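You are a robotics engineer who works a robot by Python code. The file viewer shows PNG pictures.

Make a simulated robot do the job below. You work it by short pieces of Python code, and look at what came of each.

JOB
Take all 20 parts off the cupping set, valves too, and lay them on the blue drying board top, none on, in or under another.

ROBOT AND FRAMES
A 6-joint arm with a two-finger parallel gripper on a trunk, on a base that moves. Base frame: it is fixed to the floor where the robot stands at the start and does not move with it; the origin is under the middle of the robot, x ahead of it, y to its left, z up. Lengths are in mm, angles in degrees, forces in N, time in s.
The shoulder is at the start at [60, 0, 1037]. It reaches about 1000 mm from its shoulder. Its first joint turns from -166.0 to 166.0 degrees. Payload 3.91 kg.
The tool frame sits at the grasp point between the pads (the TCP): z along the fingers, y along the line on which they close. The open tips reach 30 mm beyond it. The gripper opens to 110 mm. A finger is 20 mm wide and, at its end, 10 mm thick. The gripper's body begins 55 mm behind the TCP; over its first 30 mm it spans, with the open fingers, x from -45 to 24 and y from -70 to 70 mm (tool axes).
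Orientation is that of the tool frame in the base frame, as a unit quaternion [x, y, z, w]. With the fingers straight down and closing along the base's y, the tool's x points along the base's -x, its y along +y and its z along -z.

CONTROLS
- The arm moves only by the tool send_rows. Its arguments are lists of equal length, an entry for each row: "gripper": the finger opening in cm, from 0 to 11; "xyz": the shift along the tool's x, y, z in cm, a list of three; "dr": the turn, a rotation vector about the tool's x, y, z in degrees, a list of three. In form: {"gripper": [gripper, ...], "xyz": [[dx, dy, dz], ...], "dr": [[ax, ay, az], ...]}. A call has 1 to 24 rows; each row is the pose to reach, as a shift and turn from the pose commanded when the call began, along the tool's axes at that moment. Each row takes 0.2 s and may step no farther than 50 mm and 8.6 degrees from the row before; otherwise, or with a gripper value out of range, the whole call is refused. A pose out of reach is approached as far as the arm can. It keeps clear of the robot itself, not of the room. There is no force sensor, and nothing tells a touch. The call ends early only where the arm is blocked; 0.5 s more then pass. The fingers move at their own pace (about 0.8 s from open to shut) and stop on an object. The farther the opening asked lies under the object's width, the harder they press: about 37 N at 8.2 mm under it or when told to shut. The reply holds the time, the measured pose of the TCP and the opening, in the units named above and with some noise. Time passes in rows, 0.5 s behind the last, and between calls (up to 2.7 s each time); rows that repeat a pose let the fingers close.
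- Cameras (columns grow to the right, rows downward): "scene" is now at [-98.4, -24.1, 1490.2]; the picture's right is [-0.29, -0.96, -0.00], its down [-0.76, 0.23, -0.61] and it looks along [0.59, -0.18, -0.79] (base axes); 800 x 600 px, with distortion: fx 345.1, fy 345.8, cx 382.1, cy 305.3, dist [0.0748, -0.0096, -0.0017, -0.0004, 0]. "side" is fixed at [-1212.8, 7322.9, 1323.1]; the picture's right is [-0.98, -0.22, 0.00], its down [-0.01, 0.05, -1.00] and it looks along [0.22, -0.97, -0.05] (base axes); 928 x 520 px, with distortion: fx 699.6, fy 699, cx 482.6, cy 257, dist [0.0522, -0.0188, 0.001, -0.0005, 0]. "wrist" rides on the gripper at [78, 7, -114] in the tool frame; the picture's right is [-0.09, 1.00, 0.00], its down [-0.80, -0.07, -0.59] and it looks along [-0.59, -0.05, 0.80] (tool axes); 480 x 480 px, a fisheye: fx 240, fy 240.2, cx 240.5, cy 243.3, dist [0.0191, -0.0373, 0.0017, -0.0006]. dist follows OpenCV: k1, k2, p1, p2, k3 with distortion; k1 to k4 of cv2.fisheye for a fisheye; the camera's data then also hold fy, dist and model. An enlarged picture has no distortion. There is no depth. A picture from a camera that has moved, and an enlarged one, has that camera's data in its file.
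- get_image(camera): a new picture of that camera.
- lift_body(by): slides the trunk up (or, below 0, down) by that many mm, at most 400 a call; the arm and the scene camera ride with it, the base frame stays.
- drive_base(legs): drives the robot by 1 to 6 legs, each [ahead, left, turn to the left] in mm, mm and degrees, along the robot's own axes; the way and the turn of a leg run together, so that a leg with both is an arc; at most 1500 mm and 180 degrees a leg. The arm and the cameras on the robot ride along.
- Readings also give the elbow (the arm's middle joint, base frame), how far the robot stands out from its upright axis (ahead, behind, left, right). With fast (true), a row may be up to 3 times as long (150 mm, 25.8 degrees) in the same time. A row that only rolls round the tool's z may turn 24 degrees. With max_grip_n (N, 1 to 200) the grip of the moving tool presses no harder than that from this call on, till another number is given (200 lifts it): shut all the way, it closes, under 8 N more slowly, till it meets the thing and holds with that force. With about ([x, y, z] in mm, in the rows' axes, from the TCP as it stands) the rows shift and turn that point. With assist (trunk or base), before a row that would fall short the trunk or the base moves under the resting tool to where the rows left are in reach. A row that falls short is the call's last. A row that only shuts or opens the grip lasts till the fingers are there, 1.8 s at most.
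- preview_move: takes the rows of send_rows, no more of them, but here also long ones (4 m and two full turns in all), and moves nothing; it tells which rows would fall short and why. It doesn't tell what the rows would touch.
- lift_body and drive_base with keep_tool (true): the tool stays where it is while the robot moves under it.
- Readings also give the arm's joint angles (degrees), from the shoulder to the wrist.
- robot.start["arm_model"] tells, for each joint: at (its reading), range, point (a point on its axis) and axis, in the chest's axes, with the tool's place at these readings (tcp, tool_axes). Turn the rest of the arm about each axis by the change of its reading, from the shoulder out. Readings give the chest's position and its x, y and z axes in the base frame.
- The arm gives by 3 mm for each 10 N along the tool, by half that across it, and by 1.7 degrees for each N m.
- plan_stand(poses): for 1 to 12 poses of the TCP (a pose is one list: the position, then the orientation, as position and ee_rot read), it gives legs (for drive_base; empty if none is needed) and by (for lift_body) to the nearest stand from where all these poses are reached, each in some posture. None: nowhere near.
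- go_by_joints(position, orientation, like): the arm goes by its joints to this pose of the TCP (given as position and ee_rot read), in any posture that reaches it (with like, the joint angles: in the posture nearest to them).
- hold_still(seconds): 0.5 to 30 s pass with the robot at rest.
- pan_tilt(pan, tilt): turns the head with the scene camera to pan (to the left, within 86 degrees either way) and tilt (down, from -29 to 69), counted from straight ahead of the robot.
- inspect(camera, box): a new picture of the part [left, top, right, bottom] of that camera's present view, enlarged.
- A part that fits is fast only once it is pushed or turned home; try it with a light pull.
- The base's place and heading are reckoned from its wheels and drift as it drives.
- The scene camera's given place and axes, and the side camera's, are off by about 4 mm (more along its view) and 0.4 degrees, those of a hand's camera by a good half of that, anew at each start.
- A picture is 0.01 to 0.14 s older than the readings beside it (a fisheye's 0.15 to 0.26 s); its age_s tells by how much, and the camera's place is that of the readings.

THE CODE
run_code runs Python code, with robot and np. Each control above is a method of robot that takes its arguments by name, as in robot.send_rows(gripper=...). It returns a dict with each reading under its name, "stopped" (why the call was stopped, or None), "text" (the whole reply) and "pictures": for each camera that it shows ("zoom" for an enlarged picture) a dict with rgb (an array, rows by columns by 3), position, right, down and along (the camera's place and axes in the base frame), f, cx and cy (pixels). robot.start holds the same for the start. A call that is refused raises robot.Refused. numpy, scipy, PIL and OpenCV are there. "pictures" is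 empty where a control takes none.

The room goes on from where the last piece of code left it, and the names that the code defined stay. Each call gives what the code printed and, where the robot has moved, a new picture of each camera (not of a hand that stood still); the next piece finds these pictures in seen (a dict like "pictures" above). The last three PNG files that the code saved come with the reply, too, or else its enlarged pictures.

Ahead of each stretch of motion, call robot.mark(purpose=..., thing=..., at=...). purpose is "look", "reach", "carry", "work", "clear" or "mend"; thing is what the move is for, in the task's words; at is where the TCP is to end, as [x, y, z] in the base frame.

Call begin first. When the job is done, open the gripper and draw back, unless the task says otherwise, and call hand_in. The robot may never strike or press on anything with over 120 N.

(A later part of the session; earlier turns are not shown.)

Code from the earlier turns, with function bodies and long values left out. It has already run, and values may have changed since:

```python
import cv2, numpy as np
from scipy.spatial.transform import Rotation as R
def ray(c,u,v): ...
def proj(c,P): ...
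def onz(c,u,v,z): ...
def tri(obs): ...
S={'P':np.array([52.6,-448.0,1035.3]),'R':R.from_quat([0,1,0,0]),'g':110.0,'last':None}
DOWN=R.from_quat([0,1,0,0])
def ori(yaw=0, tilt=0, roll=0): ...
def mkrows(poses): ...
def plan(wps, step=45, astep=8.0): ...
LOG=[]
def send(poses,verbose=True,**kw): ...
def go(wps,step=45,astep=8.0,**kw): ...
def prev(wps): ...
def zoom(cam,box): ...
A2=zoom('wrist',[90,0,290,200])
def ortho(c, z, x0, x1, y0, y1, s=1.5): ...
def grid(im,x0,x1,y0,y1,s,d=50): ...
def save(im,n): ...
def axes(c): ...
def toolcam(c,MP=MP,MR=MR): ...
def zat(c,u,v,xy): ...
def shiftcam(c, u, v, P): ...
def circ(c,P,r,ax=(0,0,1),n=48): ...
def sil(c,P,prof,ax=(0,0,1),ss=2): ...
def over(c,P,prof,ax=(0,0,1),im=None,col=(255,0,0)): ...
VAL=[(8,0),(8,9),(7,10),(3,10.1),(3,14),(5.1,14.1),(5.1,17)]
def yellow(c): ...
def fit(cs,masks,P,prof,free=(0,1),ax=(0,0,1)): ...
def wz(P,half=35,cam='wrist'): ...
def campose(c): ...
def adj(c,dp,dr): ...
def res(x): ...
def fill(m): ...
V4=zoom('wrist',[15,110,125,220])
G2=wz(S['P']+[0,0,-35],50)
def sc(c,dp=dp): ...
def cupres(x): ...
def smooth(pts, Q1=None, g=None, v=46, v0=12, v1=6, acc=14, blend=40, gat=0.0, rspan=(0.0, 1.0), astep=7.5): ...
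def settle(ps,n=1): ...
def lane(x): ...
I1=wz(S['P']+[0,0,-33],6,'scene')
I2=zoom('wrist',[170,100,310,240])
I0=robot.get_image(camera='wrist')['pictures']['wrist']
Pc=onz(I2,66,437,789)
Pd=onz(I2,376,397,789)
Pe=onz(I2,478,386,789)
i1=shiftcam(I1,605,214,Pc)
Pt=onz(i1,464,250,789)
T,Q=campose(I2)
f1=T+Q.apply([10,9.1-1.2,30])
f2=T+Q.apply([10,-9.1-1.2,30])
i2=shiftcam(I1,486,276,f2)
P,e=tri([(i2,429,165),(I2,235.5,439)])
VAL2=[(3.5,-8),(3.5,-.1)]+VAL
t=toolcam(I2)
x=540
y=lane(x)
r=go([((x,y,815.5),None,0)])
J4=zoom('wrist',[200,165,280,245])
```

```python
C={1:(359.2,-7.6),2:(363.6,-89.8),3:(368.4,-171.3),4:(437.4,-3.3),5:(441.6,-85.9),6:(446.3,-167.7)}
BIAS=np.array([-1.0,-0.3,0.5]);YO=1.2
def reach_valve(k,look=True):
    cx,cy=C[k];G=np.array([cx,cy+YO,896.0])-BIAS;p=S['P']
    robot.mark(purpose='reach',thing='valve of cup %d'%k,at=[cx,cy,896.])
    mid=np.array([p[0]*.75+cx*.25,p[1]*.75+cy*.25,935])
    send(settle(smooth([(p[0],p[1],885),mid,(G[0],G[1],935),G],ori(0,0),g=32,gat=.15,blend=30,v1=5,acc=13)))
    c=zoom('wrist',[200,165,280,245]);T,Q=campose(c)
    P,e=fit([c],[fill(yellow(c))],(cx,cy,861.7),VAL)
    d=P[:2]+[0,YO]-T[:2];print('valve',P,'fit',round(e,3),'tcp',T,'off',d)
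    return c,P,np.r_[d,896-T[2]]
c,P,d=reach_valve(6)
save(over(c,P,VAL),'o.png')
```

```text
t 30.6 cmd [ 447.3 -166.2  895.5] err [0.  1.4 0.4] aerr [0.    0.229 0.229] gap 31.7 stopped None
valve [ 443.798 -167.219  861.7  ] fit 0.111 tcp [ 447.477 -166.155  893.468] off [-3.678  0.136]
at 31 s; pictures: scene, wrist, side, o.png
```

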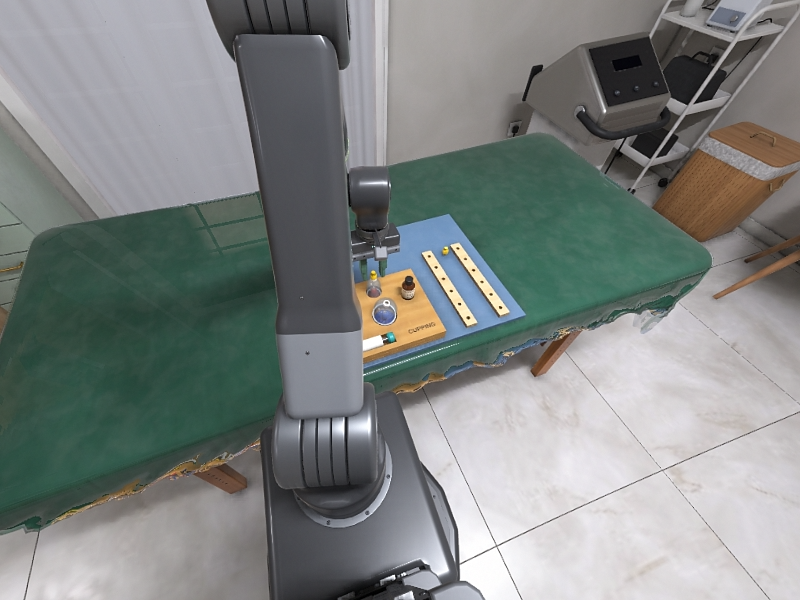

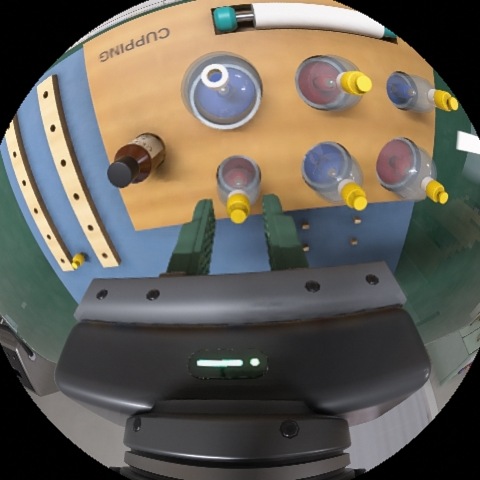

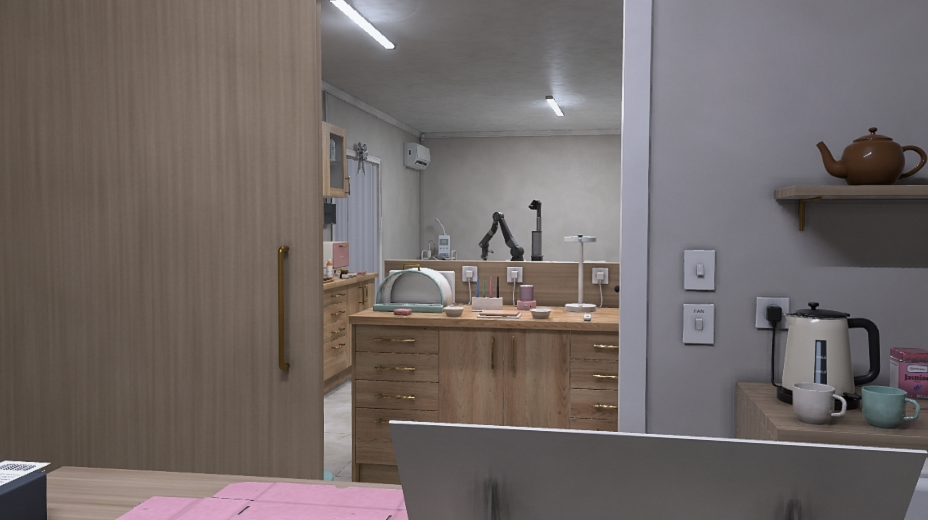

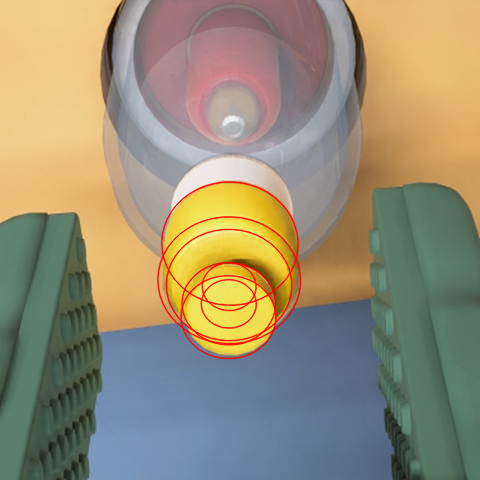

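```python
r=robot.hold_still(seconds=0.5);print(r['time'],r['position'])
c=zoom('wrist',[200,165,280,245]);T,Q=campose(c)
P,e=fit([c],[fill(yellow(c))],(*C[6],861.7),VAL);print(T,P,e)
save(over(c,P,VAL),'o.png')
for l in LOG: print(l)
```

```text
31.1 [447.3, -164.9, 896.3]
[ 447.576 -166.227  893.848] [ 446.306 -167.548  861.7  ] 0.06168275523473635
(3.2, array([ 490., -340., 1035.]), array([-1.6, -0.4, -0.6]), array([0., 0., 0.]), 109.9)
(5.5, array([ 470., -110.,  975.]), array([-1.6, -4. ,  1.2]), array([0.   , 0.229, 0.   ]), 59.7)
(6.9, array([ 368.3, -171.3,  922. ]), array([-1.9, -0.2,  2. ]), array([0.115, 0.115, 0.   ]), 37.8)
(10.3, array([ 370.3, -170.3,  892. ]), array([-1.8, -1.6,  1. ]), array([0.115, 0.115, 0.   ]), 15.1)
(11.6, array([ 370.3, -170.3,  907. ]), array([-0.9, -0.9,  0.4]), array([0.115, 0.115, 0.   ]), 15.1)
(13.0, array([ 370.3, -170.3,  890.5]), array([-2.2, -0.5,  6.1]), array([ 0.115,  0.573, -0.115]), 15.2)
(14.8, array([ 370.3, -170. ,  896.5]), array([ 0. , -0.2,  0.1]), array([-0.229,  0.115,  0.115]), 14.6)
(15.7, array([ 369.8, -170.3,  903.5]), array([0. , 0. , 1.2]), array([-0.115,  0.115,  0.115]), 14.6)
(17.0, array([ 370.3, -170.2,  897.3]), array([-0.5,  0.9,  1.5]), array([-0.115,  0.115,  0.115]), 31.6)
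(19.6, array([ 352.178, -171.757,  897.813]), array([-1.278,  0.957, -0.313]), array([-0.127,  0.143,  0.101]), 15.0)
(21.0, array([ 346.227, -172.113,  923.12 ]), array([-1.327, -0.287, -0.02 ]), array([-0.114,  0.143, -0.013]), 15.0)
(23.6, array([ 540., -404.,  850.]), array([-0.2,  0.2, -1.3]), array([0.   , 0.115, 0.229]), 15.0)
(25.5, array([ 540., -404.,  821.]), array([-1.8, -0.3,  0.8]), array([0.   , 0.115, 0.229]), 15.0)
(26.2, array([ 540., -404.,  819.]), array([ 0.1, -0.3,  0. ]), array([0.   , 0.115, 0.229]), 15.0)
(26.6, array([ 540., -404.,  817.]), array([-0.3, -0.7,  1.9]), array([0.   , 0.115, 0.229]), 15.0)
(27.1, array([ 540. , -404. ,  815.5]), array([-0.3, -0.7,  3.4]), array([-0.115,  0.   ,  0.229]), 15.0)
(28.0, array([ 540. , -404. ,  817.5]), array([ 0.7,  0. , -1.4]), array([0.   , 0.115, 0.229]), 26.7)
(30.6, array([ 447.3, -166.2,  895.5]), array([0. , 1.4, 0.4]), array([0.   , 0.229, 0.229]), 31.7)
at 31 s; pictures: scene, wrist, side, o.png
```

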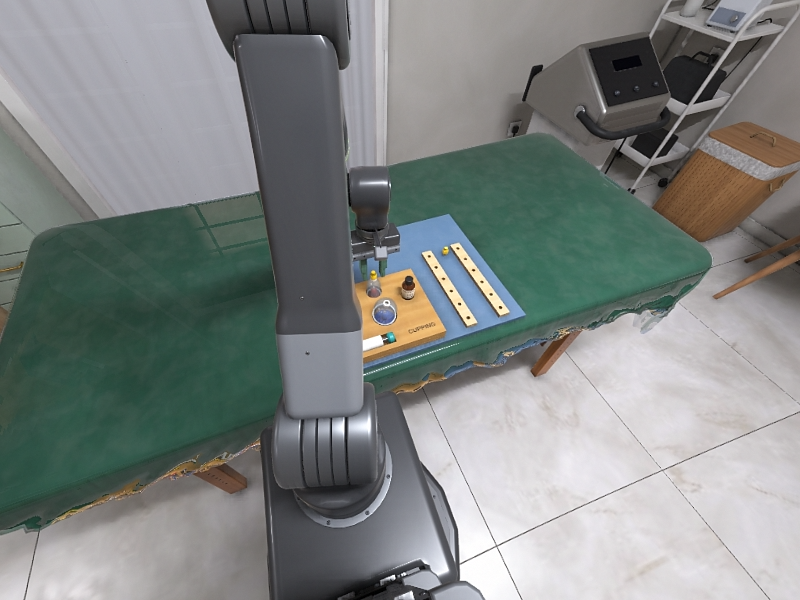

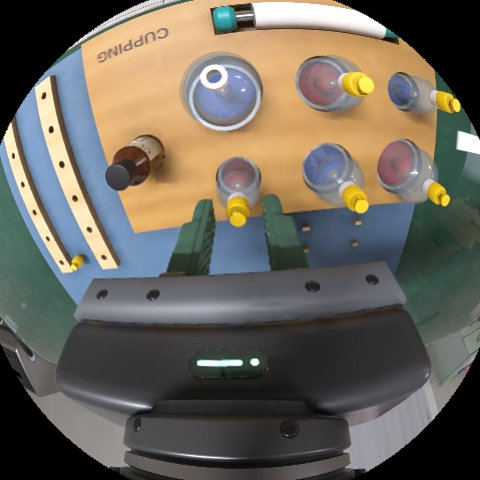

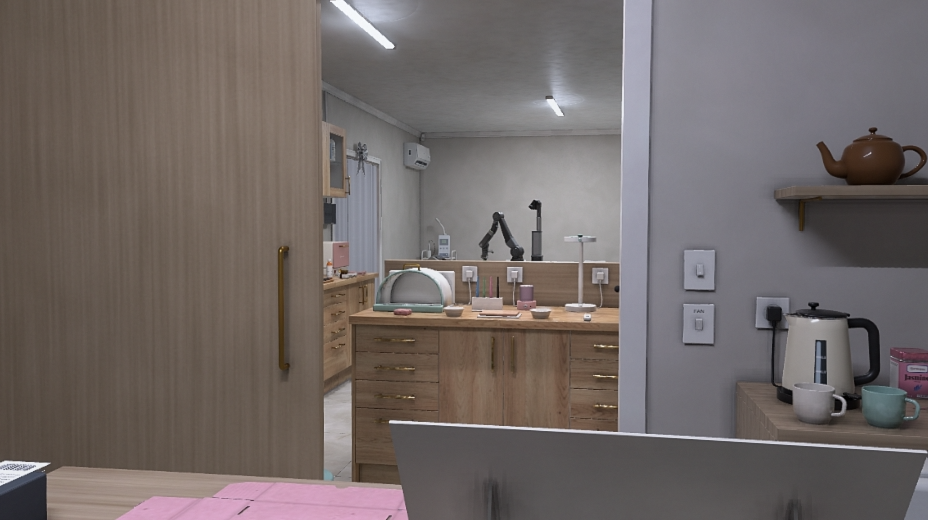

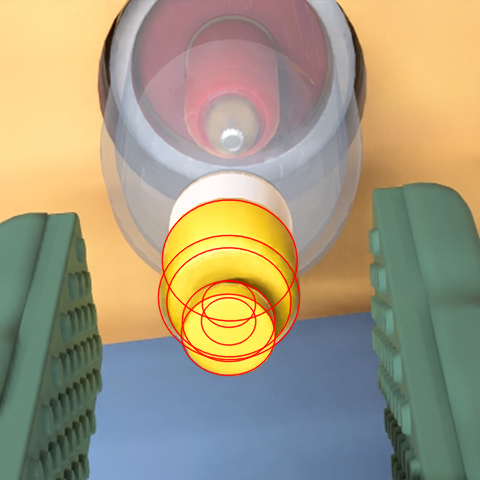

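```python
def true():
    c=robot.get_image(camera='wrist')['pictures']['wrist'];return campose(c)[0]
print(campose(J4)[0])
def pull_valve(k):
    T=true();d=np.array([C[k][0],C[k][1]+YO,896.])-T
    d=np.where(np.abs(d)>np.array([1.5,0.8,0.7]),d,0)
    G=S['P']+d
    go([(G,None,None),(None,None,0)] if d.any() else [(None,None,0)],max_grip_n=15)
    Tg=true();print('grip at',Tg,'off',Tg-[C[k][0],C[k][1]+YO,896.])
    robot.mark(purpose='work',thing='pull the valve out of cup %d'%k,at=[C[k][0],C[k][1],925.])
    send([(G+[0,0,h],S['R'],0) for h in (3,8,16,28)])
    return Tg
Tg=pull_valve(6)
K1=zoom('wrist',[200,150,280,230]);K2=wz((*C[6],850),22,'scene')
```

```text
[ 541.319 -404.467  815.274]
t 32.7 cmd [ 447.3   -166.2    897.652] err [-0.3    2.     0.148] aerr [-0.115  0.     0.229] gap 14.4 stopped None
grip at [ 447.517 -165.601  898.419] off [1.217 0.899 2.419]
t 34.3 cmd [ 447.3   -166.2    925.652] err [-1.9    0.3    1.048] aerr [0.    0.    0.229] gap 14.4 stopped None
at 34 s; pictures: scene, wrist, side, 107_zoom.png, 109_zoom.png
```

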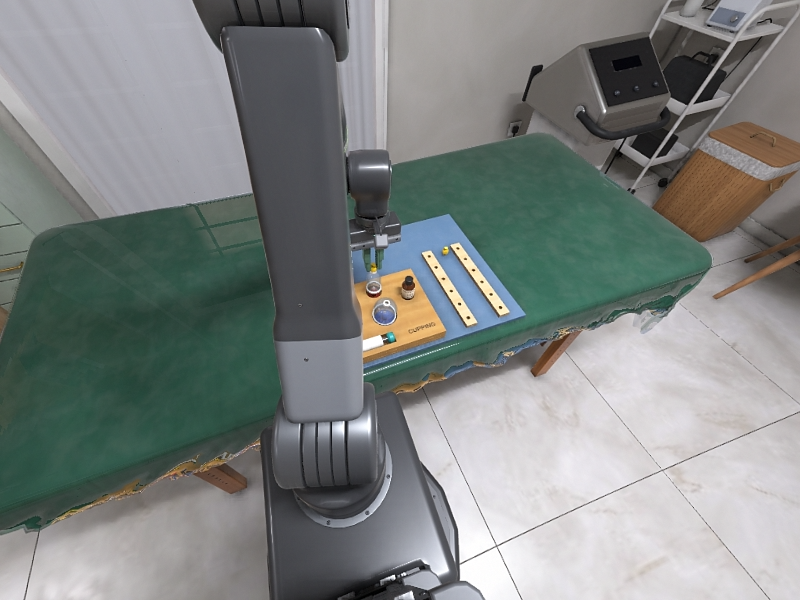

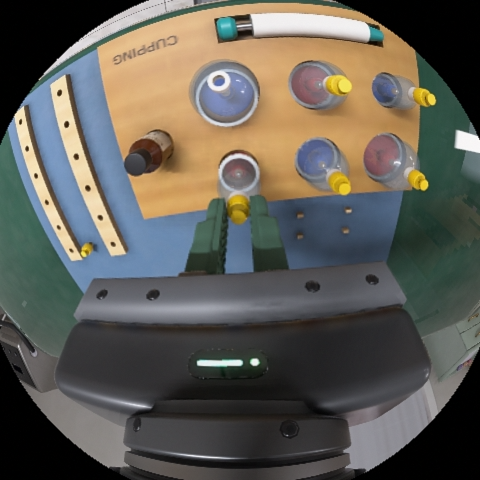

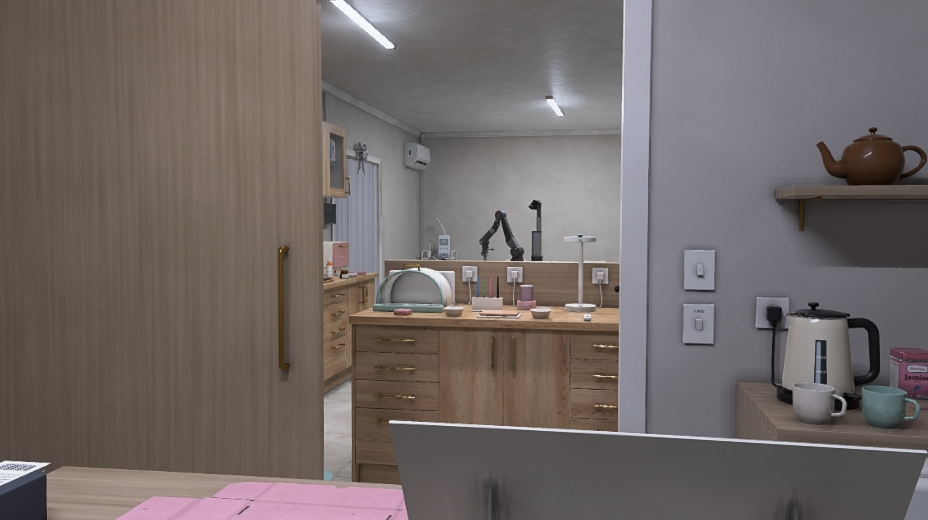

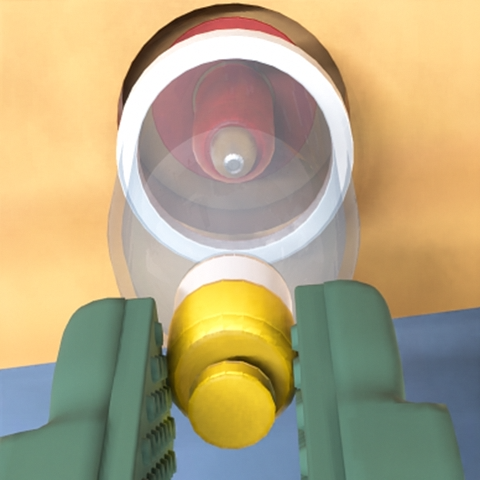

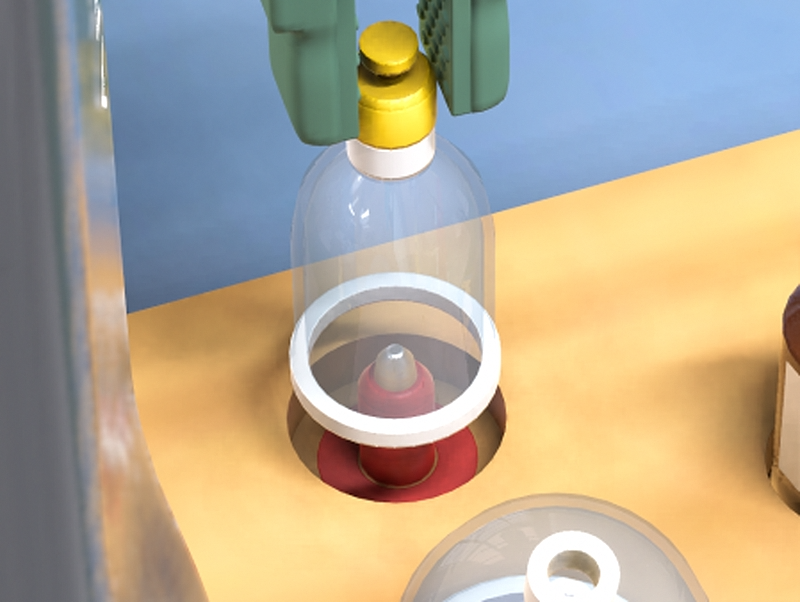

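```python
CP={6:(640,-330),3:(637,-255),5:(633,-180),2:(629,-108),1:(625,-47),4:(622,14)}
px,py=CP[6];p=S['P']
robot.mark(purpose='carry',thing='far right cup with its valve',at=[px,py,881.5])
send(smooth([(p[0],p[1],948),(530,-230,940),(px,py,915),(px,py,884)],v=36,v0=8,v1=3,acc=8,blend=30))
print(true())
L1=wz((px,py,815),16,'scene')
```

```text
t 37.2 cmd [ 640. -330.  884.] err [-0.2 -1.6 -1.8] aerr [0.115 0.    0.229] gap 14.4 stopped None
[ 639.345 -332.22   882.298]
at 37 s; pictures: scene, wrist, side, 114_zoom.png
```

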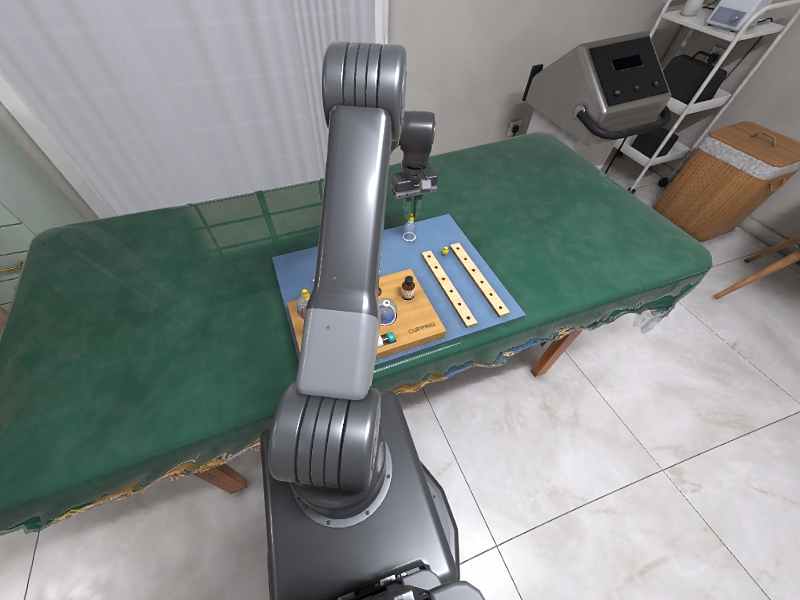

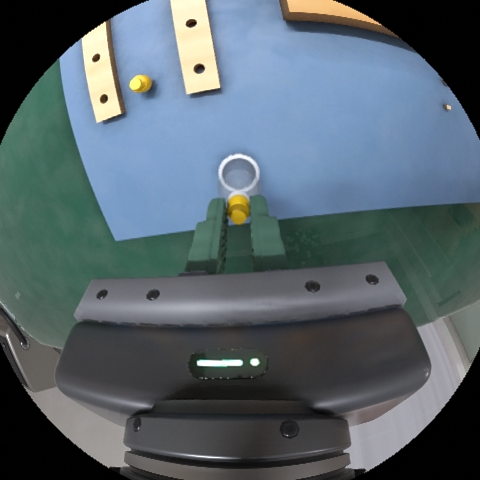

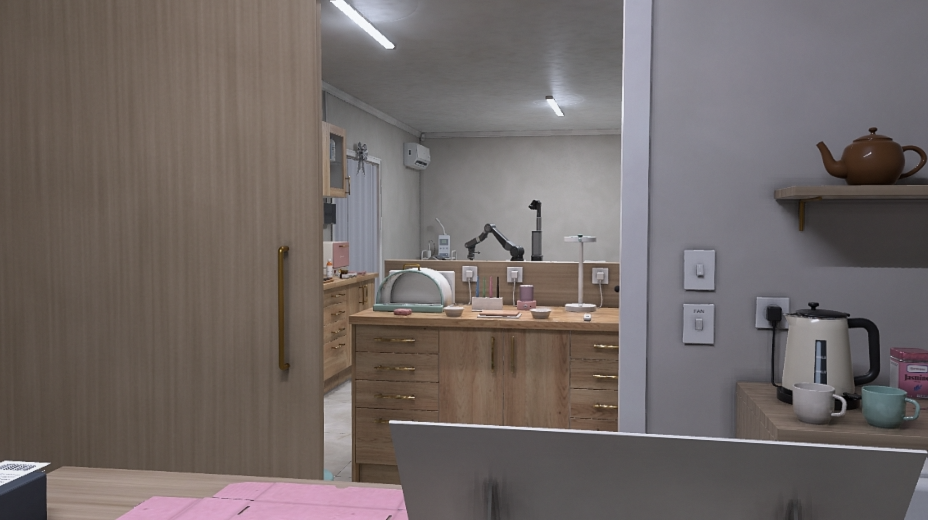

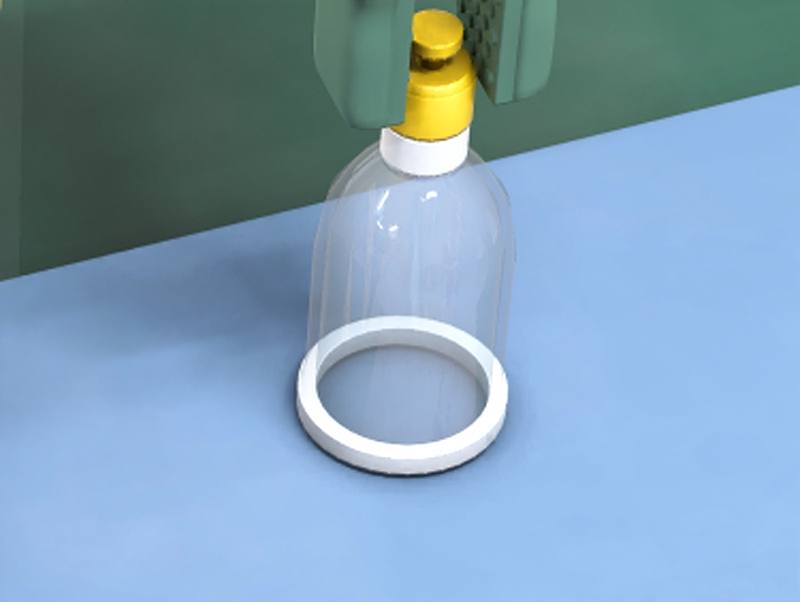

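```python
go([((px,py,878),None,0,3)],max_grip_n=4);print(true())
L2=wz((px,py,815),16,'scene')
robot.mark(purpose='work',thing='rock the valve loose in its cup',at=[px,py,877.])
def rock(P0,angs,piv=34,Q0=DOWN,g=0):
    J=np.array(P0)+Q0.apply([0,0,piv]);o=[]
    for a in angs:
        Q=Q0*R.from_euler('x',a,degrees=True);o.append((J-Q.apply([0,0,piv]),Q,g))
    return o
send([(np.array([px,py,876.5]),DOWN,0)]+rock((px,py,876.5),[2.5,5]),max_grip_n=25);print(true())
L3=wz((px,py,815),16,'scene')
send(rock((px,py,876.5),[1.5,-2,-5,-2.5,0])+[(np.array([px,py,z]),DOWN,0) for z in (880,883,886)]);print(true())
L4=wz((px,py,815),16,'scene')
```

```text
t 38.2 cmd [ 640. -330.  878.] err [ 1.1 -0.6  1.9] aerr [0.    0.115 0.229] gap 15.6 stopped None
[ 641.016 -331.071  879.492]
t 39.2 cmd [ 640.    -327.037  876.371] err [ 1.3   -0.663  3.129] aerr [ 0.3   -0.115  0.005] gap 14.8 stopped None
[ 641.258 -327.988  878.047]
t 41.0 cmd [ 640 -330  886] err [-1.9  0.1 -0.3] aerr [ 0.     0.    -0.115] gap 14.7 stopped None
[ 638.516 -330.662  885.05 ]
at 41 s; pictures: scene, wrist, side, 119_zoom.png, 123_zoom.png, 127_zoom.png
```

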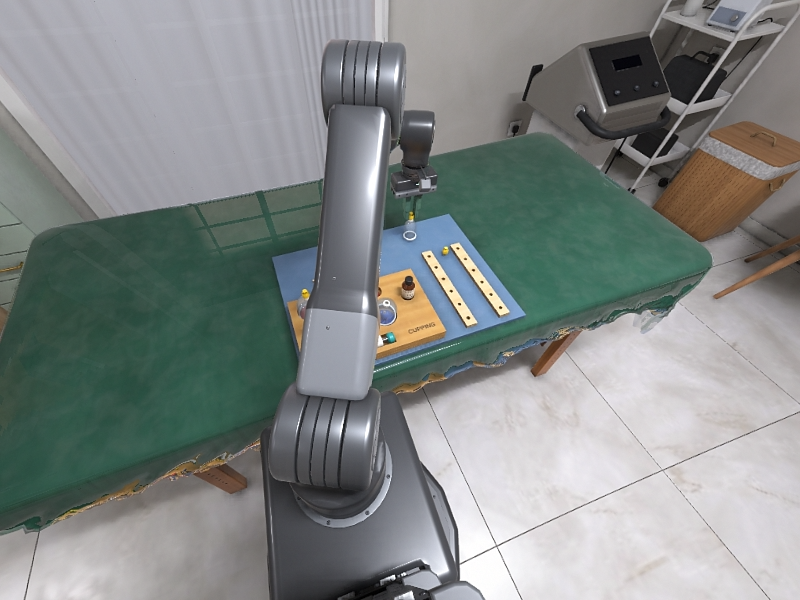

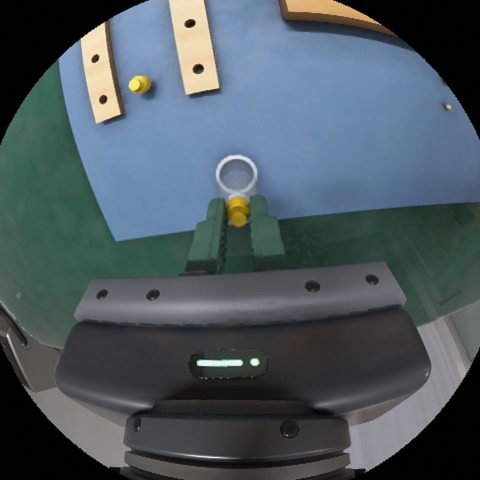

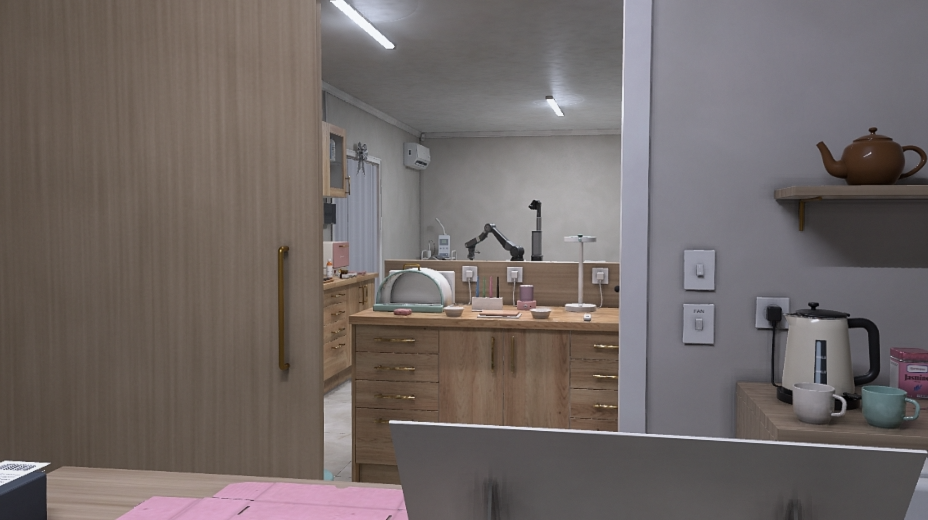

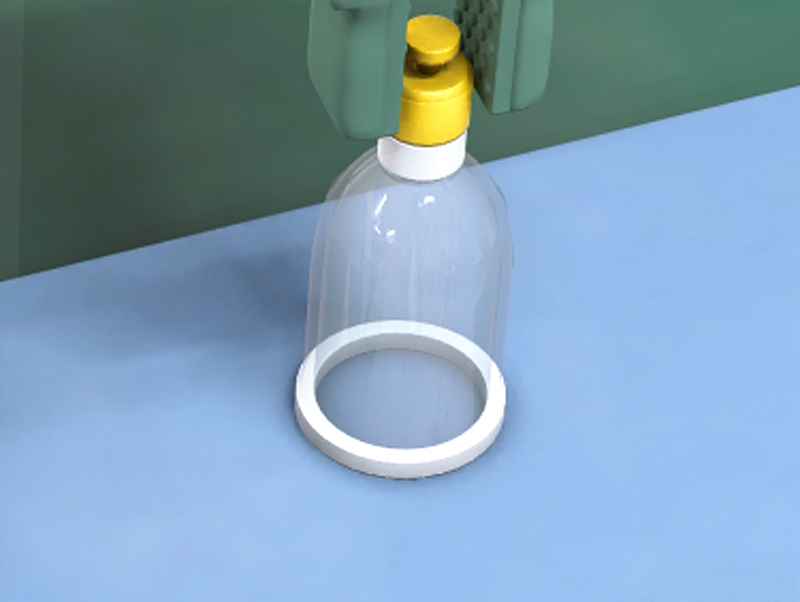

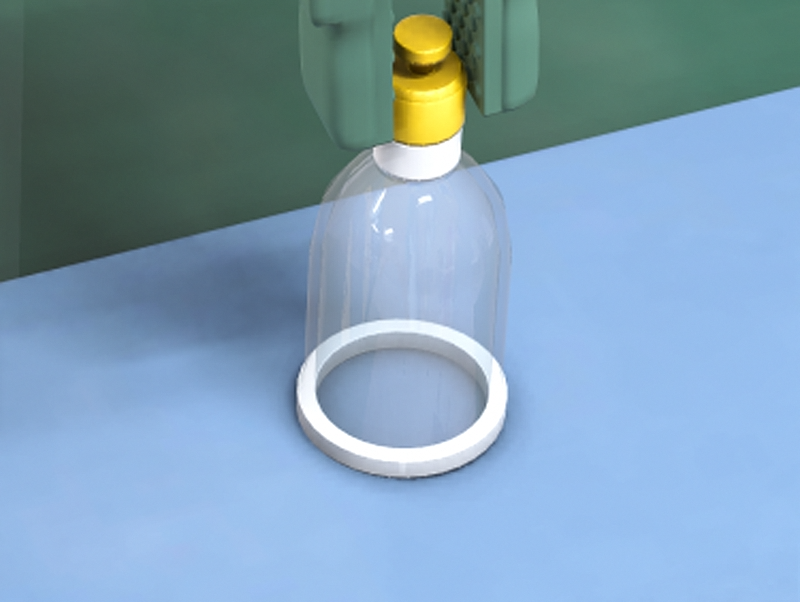

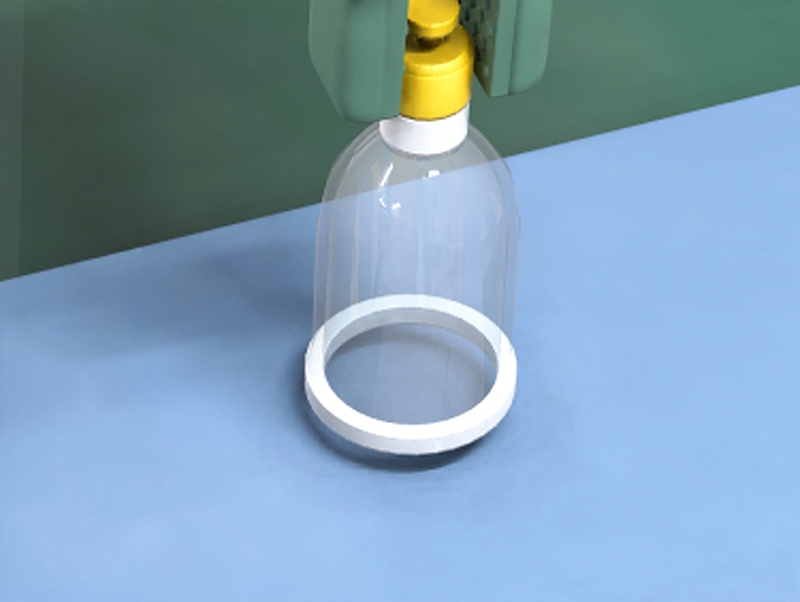

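```python
robot.mark(purpose='work',thing='twist the valve loose in its cup',at=[px,py,877.])
go([((px,py,875.8),None,0,4)]);print(true())
M1=zoom('wrist',[205,145,275,230])
go([(None,ori(90),0)],astep=18);print(true())
M2=zoom('wrist',[205,145,275,230])
go([((px,py,886),None,0,3.5)]);print(true())
M3=wz((px,py,820),16,'scene')
```

```text
t 41.8 cmd [ 640.  -330.   875.8] err [ 0.9 -1.7  3.7] aerr [ 0.     0.    -0.115] gap 14.7 stopped None
[ 640.558 -331.568  877.469]
t 43.3 cmd [ 640.  -330.   875.8] err [ 0.6 -1.3  3.3] aerr [-0.    -0.162  0.   ] gap 14.7 stopped None
[ 640.226 -328.87   878.657]
t 44.2 cmd [ 640. -330.  886.] err [ 0.3 -1.6  0.5] aerr [-0.    -0.     0.081] gap 14.7 stopped None
[ 641.198 -331.957  884.708]
at 44 s; pictures: scene, wrist, side, 131_zoom.png, 134_zoom.png, 138_zoom.png
```

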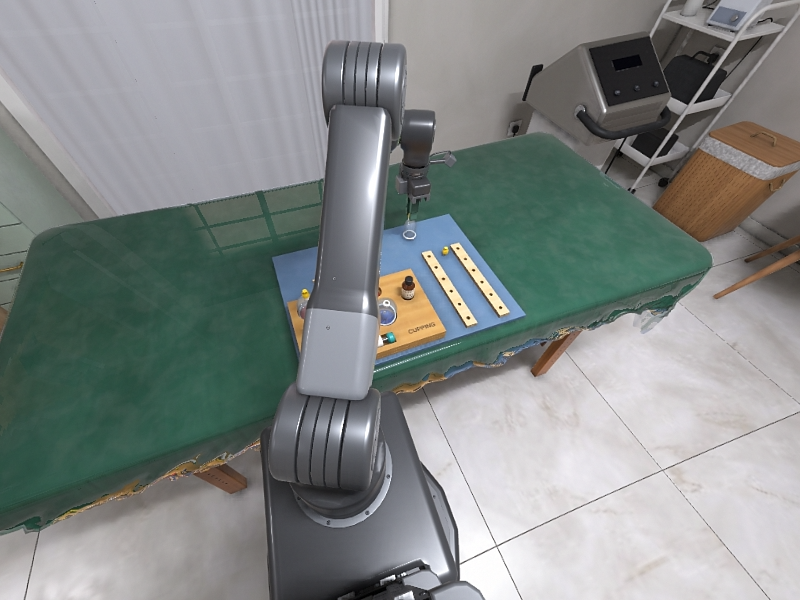

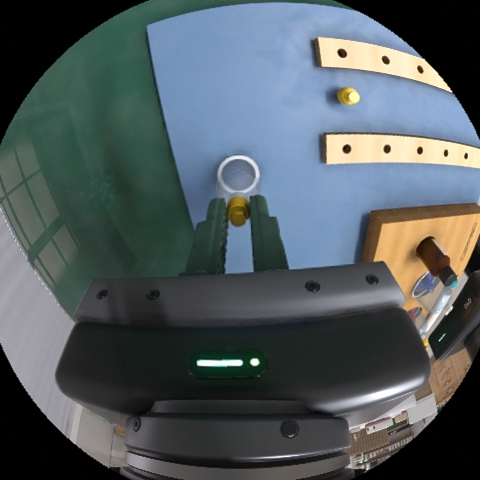

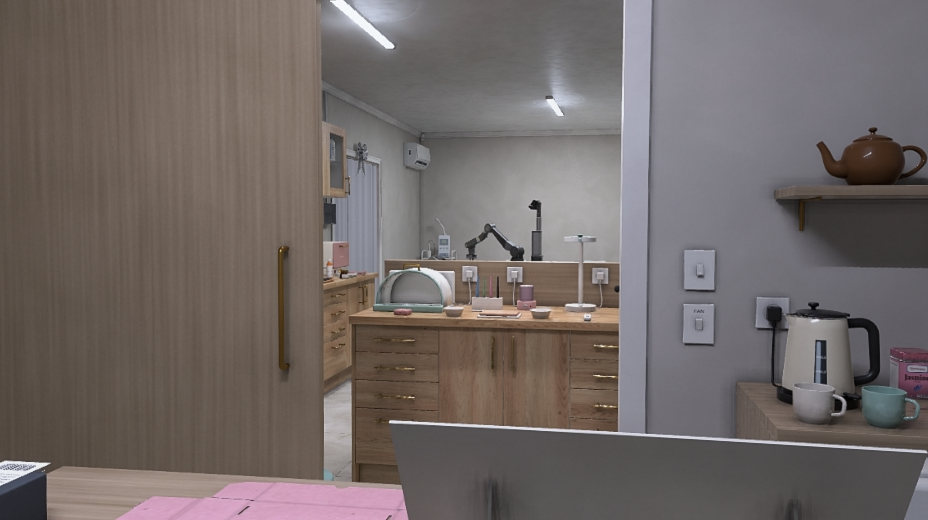

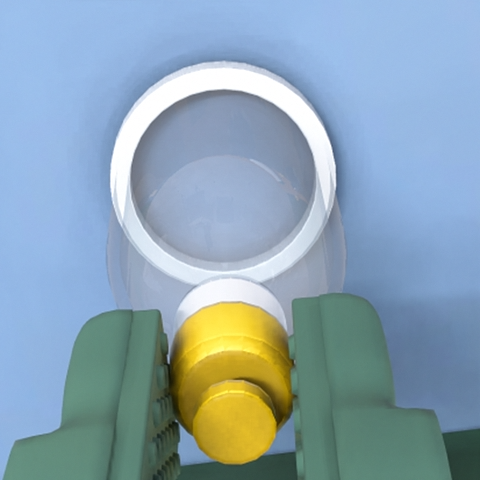

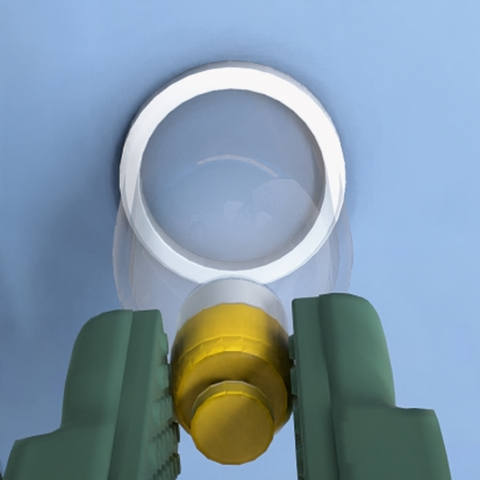

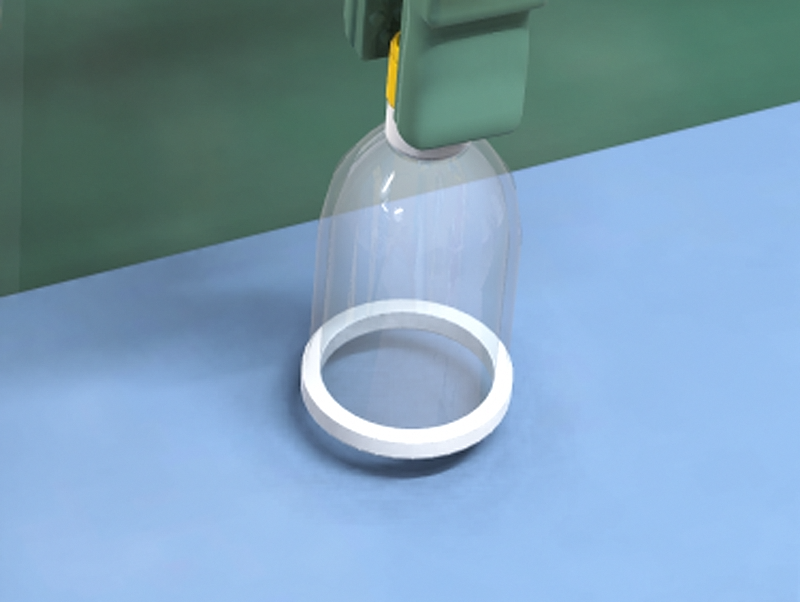

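```python
robot.mark(purpose='work',thing='ease the valve out of its cup by tilting it',at=[px,py,877.])
Q9=ori(90);P0=np.array([px,py,876.5])
send([(np.array([px,py,z]),Q9,0) for z in (881,877)]+settle(rock(P0,[3.5,7],35.5,Q9)),max_grip_n=30);print(true())
N1=zoom('wrist',[205,145,275,230])
send(settle(rock(P0,[10,13],35.5,Q9)));print(true())
N2=zoom('wrist',[205,145,275,230]);N3=wz((px,py,820),16,'scene')
```

```text
t 45.6 cmd [ 635.674 -330.     876.235] err [ 0.426 -1.5    2.465] aerr [0.081 0.595 0.005] gap 14.4 stopped None
[ 634.657 -330.33   877.888]
t 46.6 cmd [ 632.014 -330.     875.59 ] err [-1.214 -0.1    2.61 ] aerr [0.   0.66 0.  ] gap 14.6 stopped None
[ 630.682 -331.071  877.87 ]
at 47 s; pictures: scene, wrist, side, 142_zoom.png, 145_zoom.png, 147_zoom.png
```

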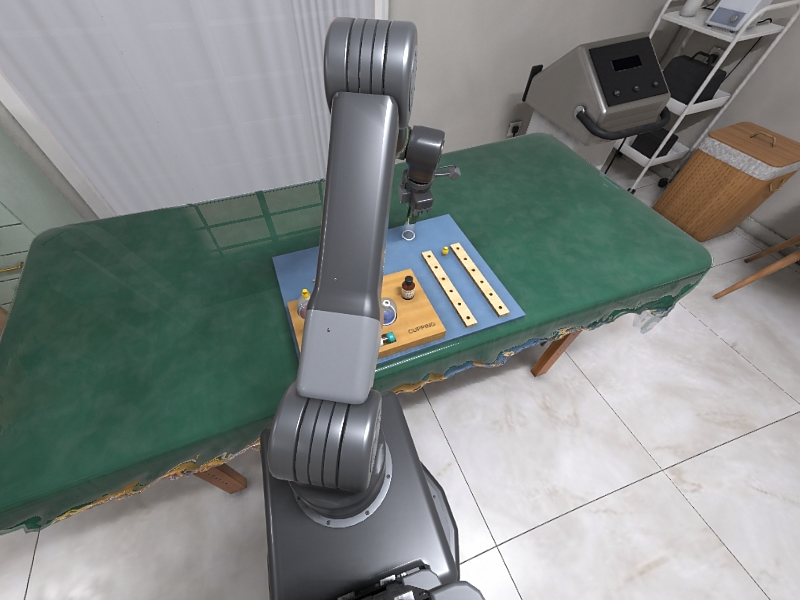

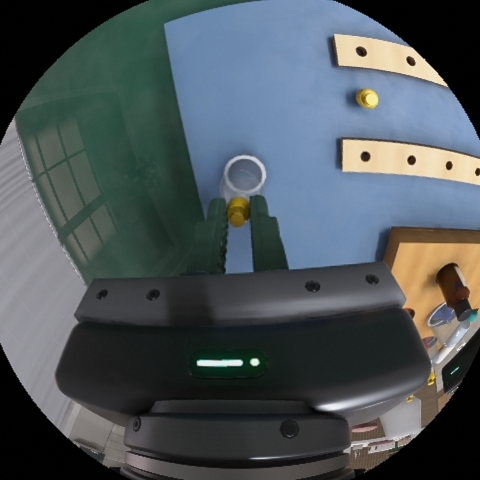

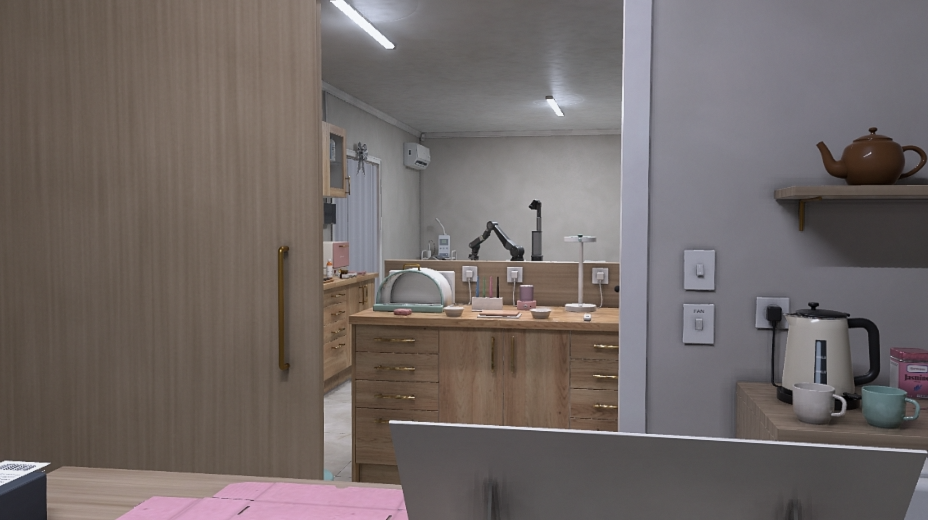

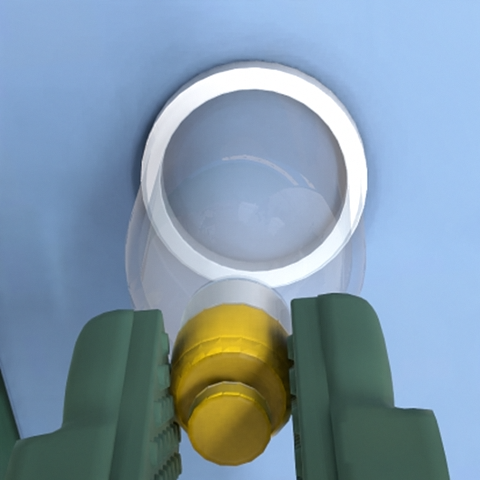

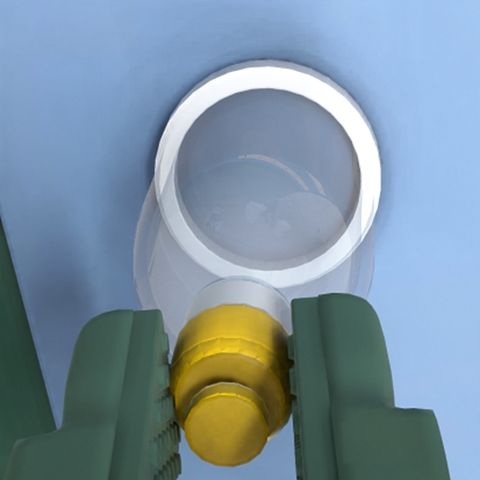

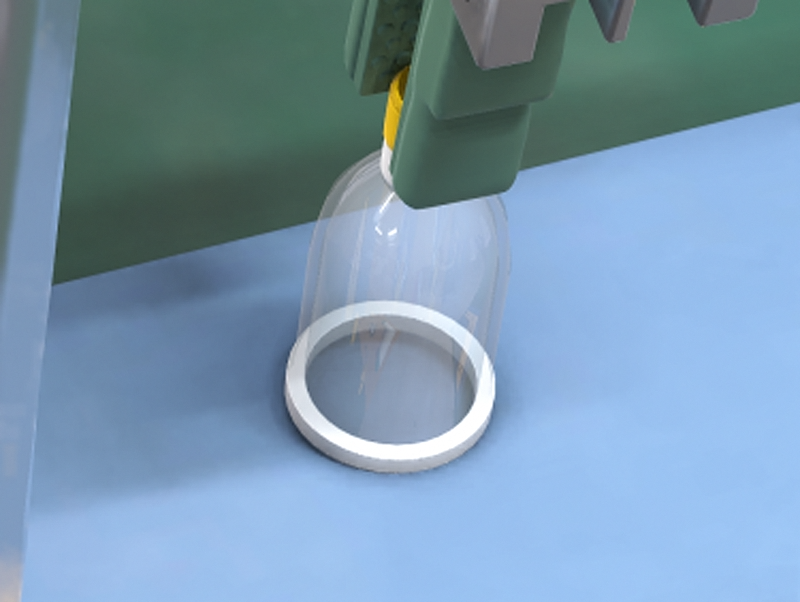

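```python
ps=[]
for a,z in ((11,879),(7,881),(3,883),(0,886)):
    ps+=rock((px+1,py,z),[a],35.5,Q9)
send(settle(ps));print(true())
N4=zoom('wrist',[205,145,275,230]);N5=wz((px,py,820),16,'scene')
```

```text
t 47.8 cmd [ 641. -330.  886.] err [-2.2 -0.2 -0.4] aerr [-0.243  0.081 -0.162] gap 14.5 stopped None
[ 641.064 -330.151  883.448]
at 48 s; pictures: scene, wrist, side, 151_zoom.png, 153_zoom.png
```

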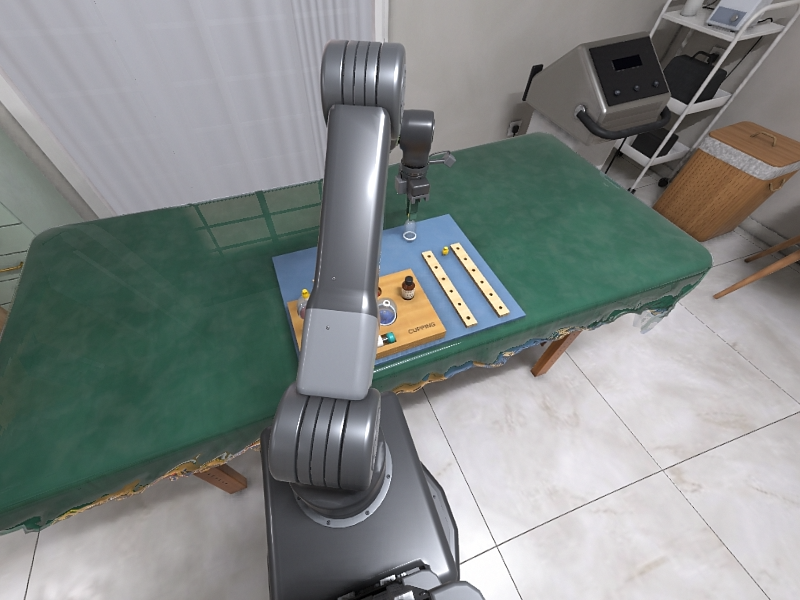

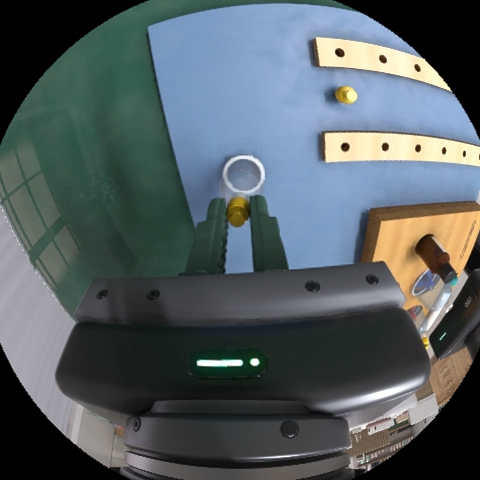

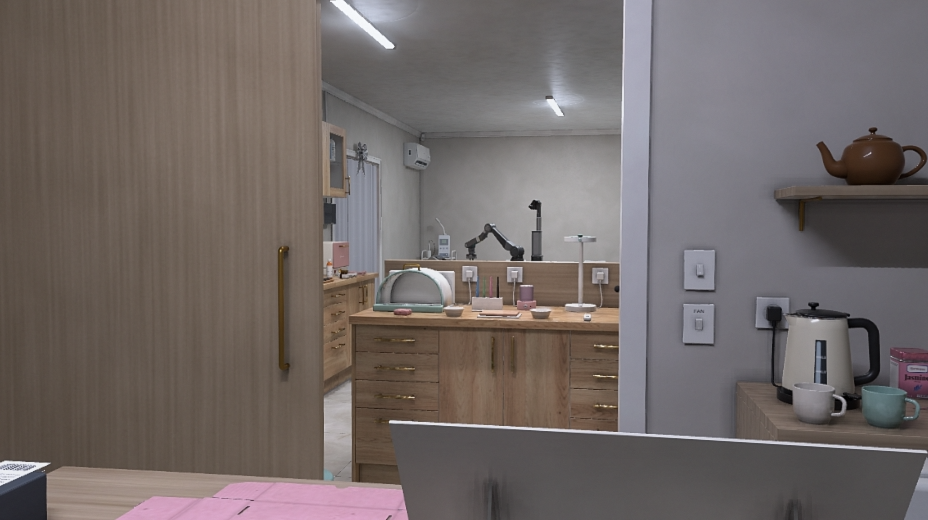

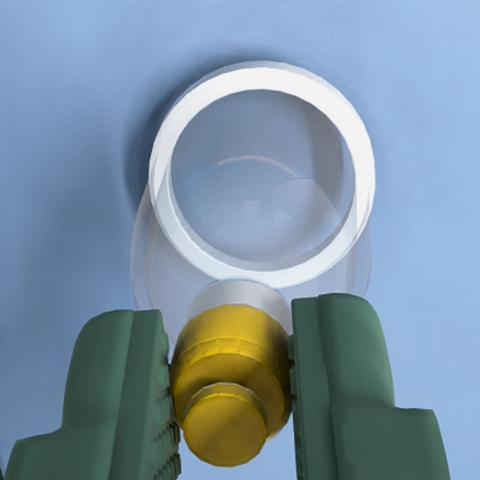

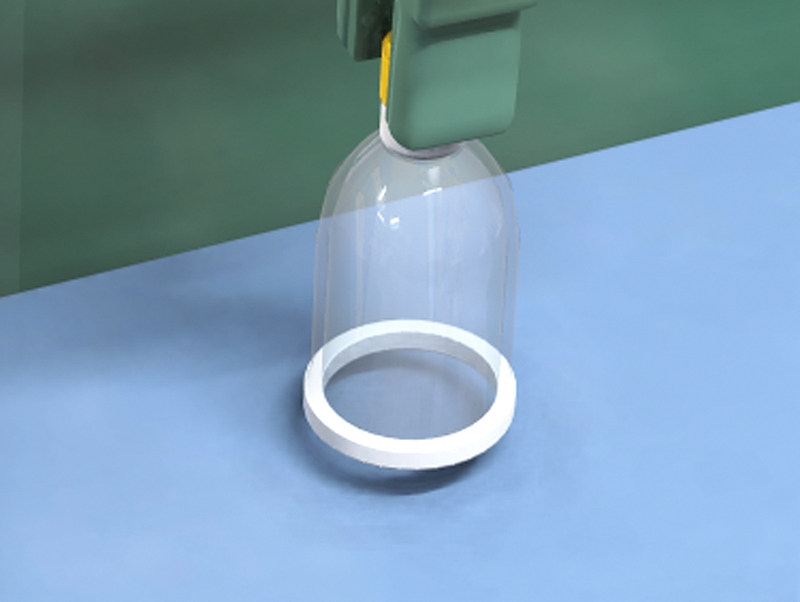

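```python
print('strip end',Pd,Pe)
t=toolcam(N4);print('rim in tool',onz(t,262,173,100.5))
Nf=robot.get_image(camera='wrist')['pictures']['wrist']
print(onz(Nf,323,131,789),onz(Nf,325,162,789))
robot.mark(purpose='work',thing='pull the valve out with the cup braced on the strip',at=[578.,-354.,885.])
send(smooth([(600,-354,883),(585,-354,881.5)],v=20,v0=8,v1=4,acc=6,blend=12)+[(np.array([xx,-354,881.5]),Q9,0) for xx in (581.5,578)],max_grip_n=37);print(true())
O1=zoom('wrist',[205,135,285,230])
send([(np.array(p),Q9,0) for p in [(577.3,-354,883.5),(576.6,-354,885.5)]]);print(true())
O2=zoom('wrist',[205,135,285,230]);O3=wz((580,-354,820),16,'scene')
```

```text
strip end [ 560.493 -368.315  789.   ] [ 559.418 -340.079  789.   ]
rim in tool [  0.701   3.799 100.5  ]
[ 564.608 -370.345  789.   ] [ 561.681 -340.871  789.   ]
t 49.5 cmd [ 578.  -354.   881.5] err [0.7 0.5 1.6] aerr [-0.081 -0.405 -0.162] gap 14.3 stopped None
[ 579.105 -353.355  881.445]
t 50.4 cmd [ 576.6 -354.   885.5] err [ 2.1 -0.6  0.5] aerr [-0.162 -0.486  0.   ] gap 14.3 stopped None
[ 577.374 -354.369  885.631]
at 50 s; pictures: scene, wrist, side, 158_zoom.png, 161_zoom.png, 163_zoom.png
```

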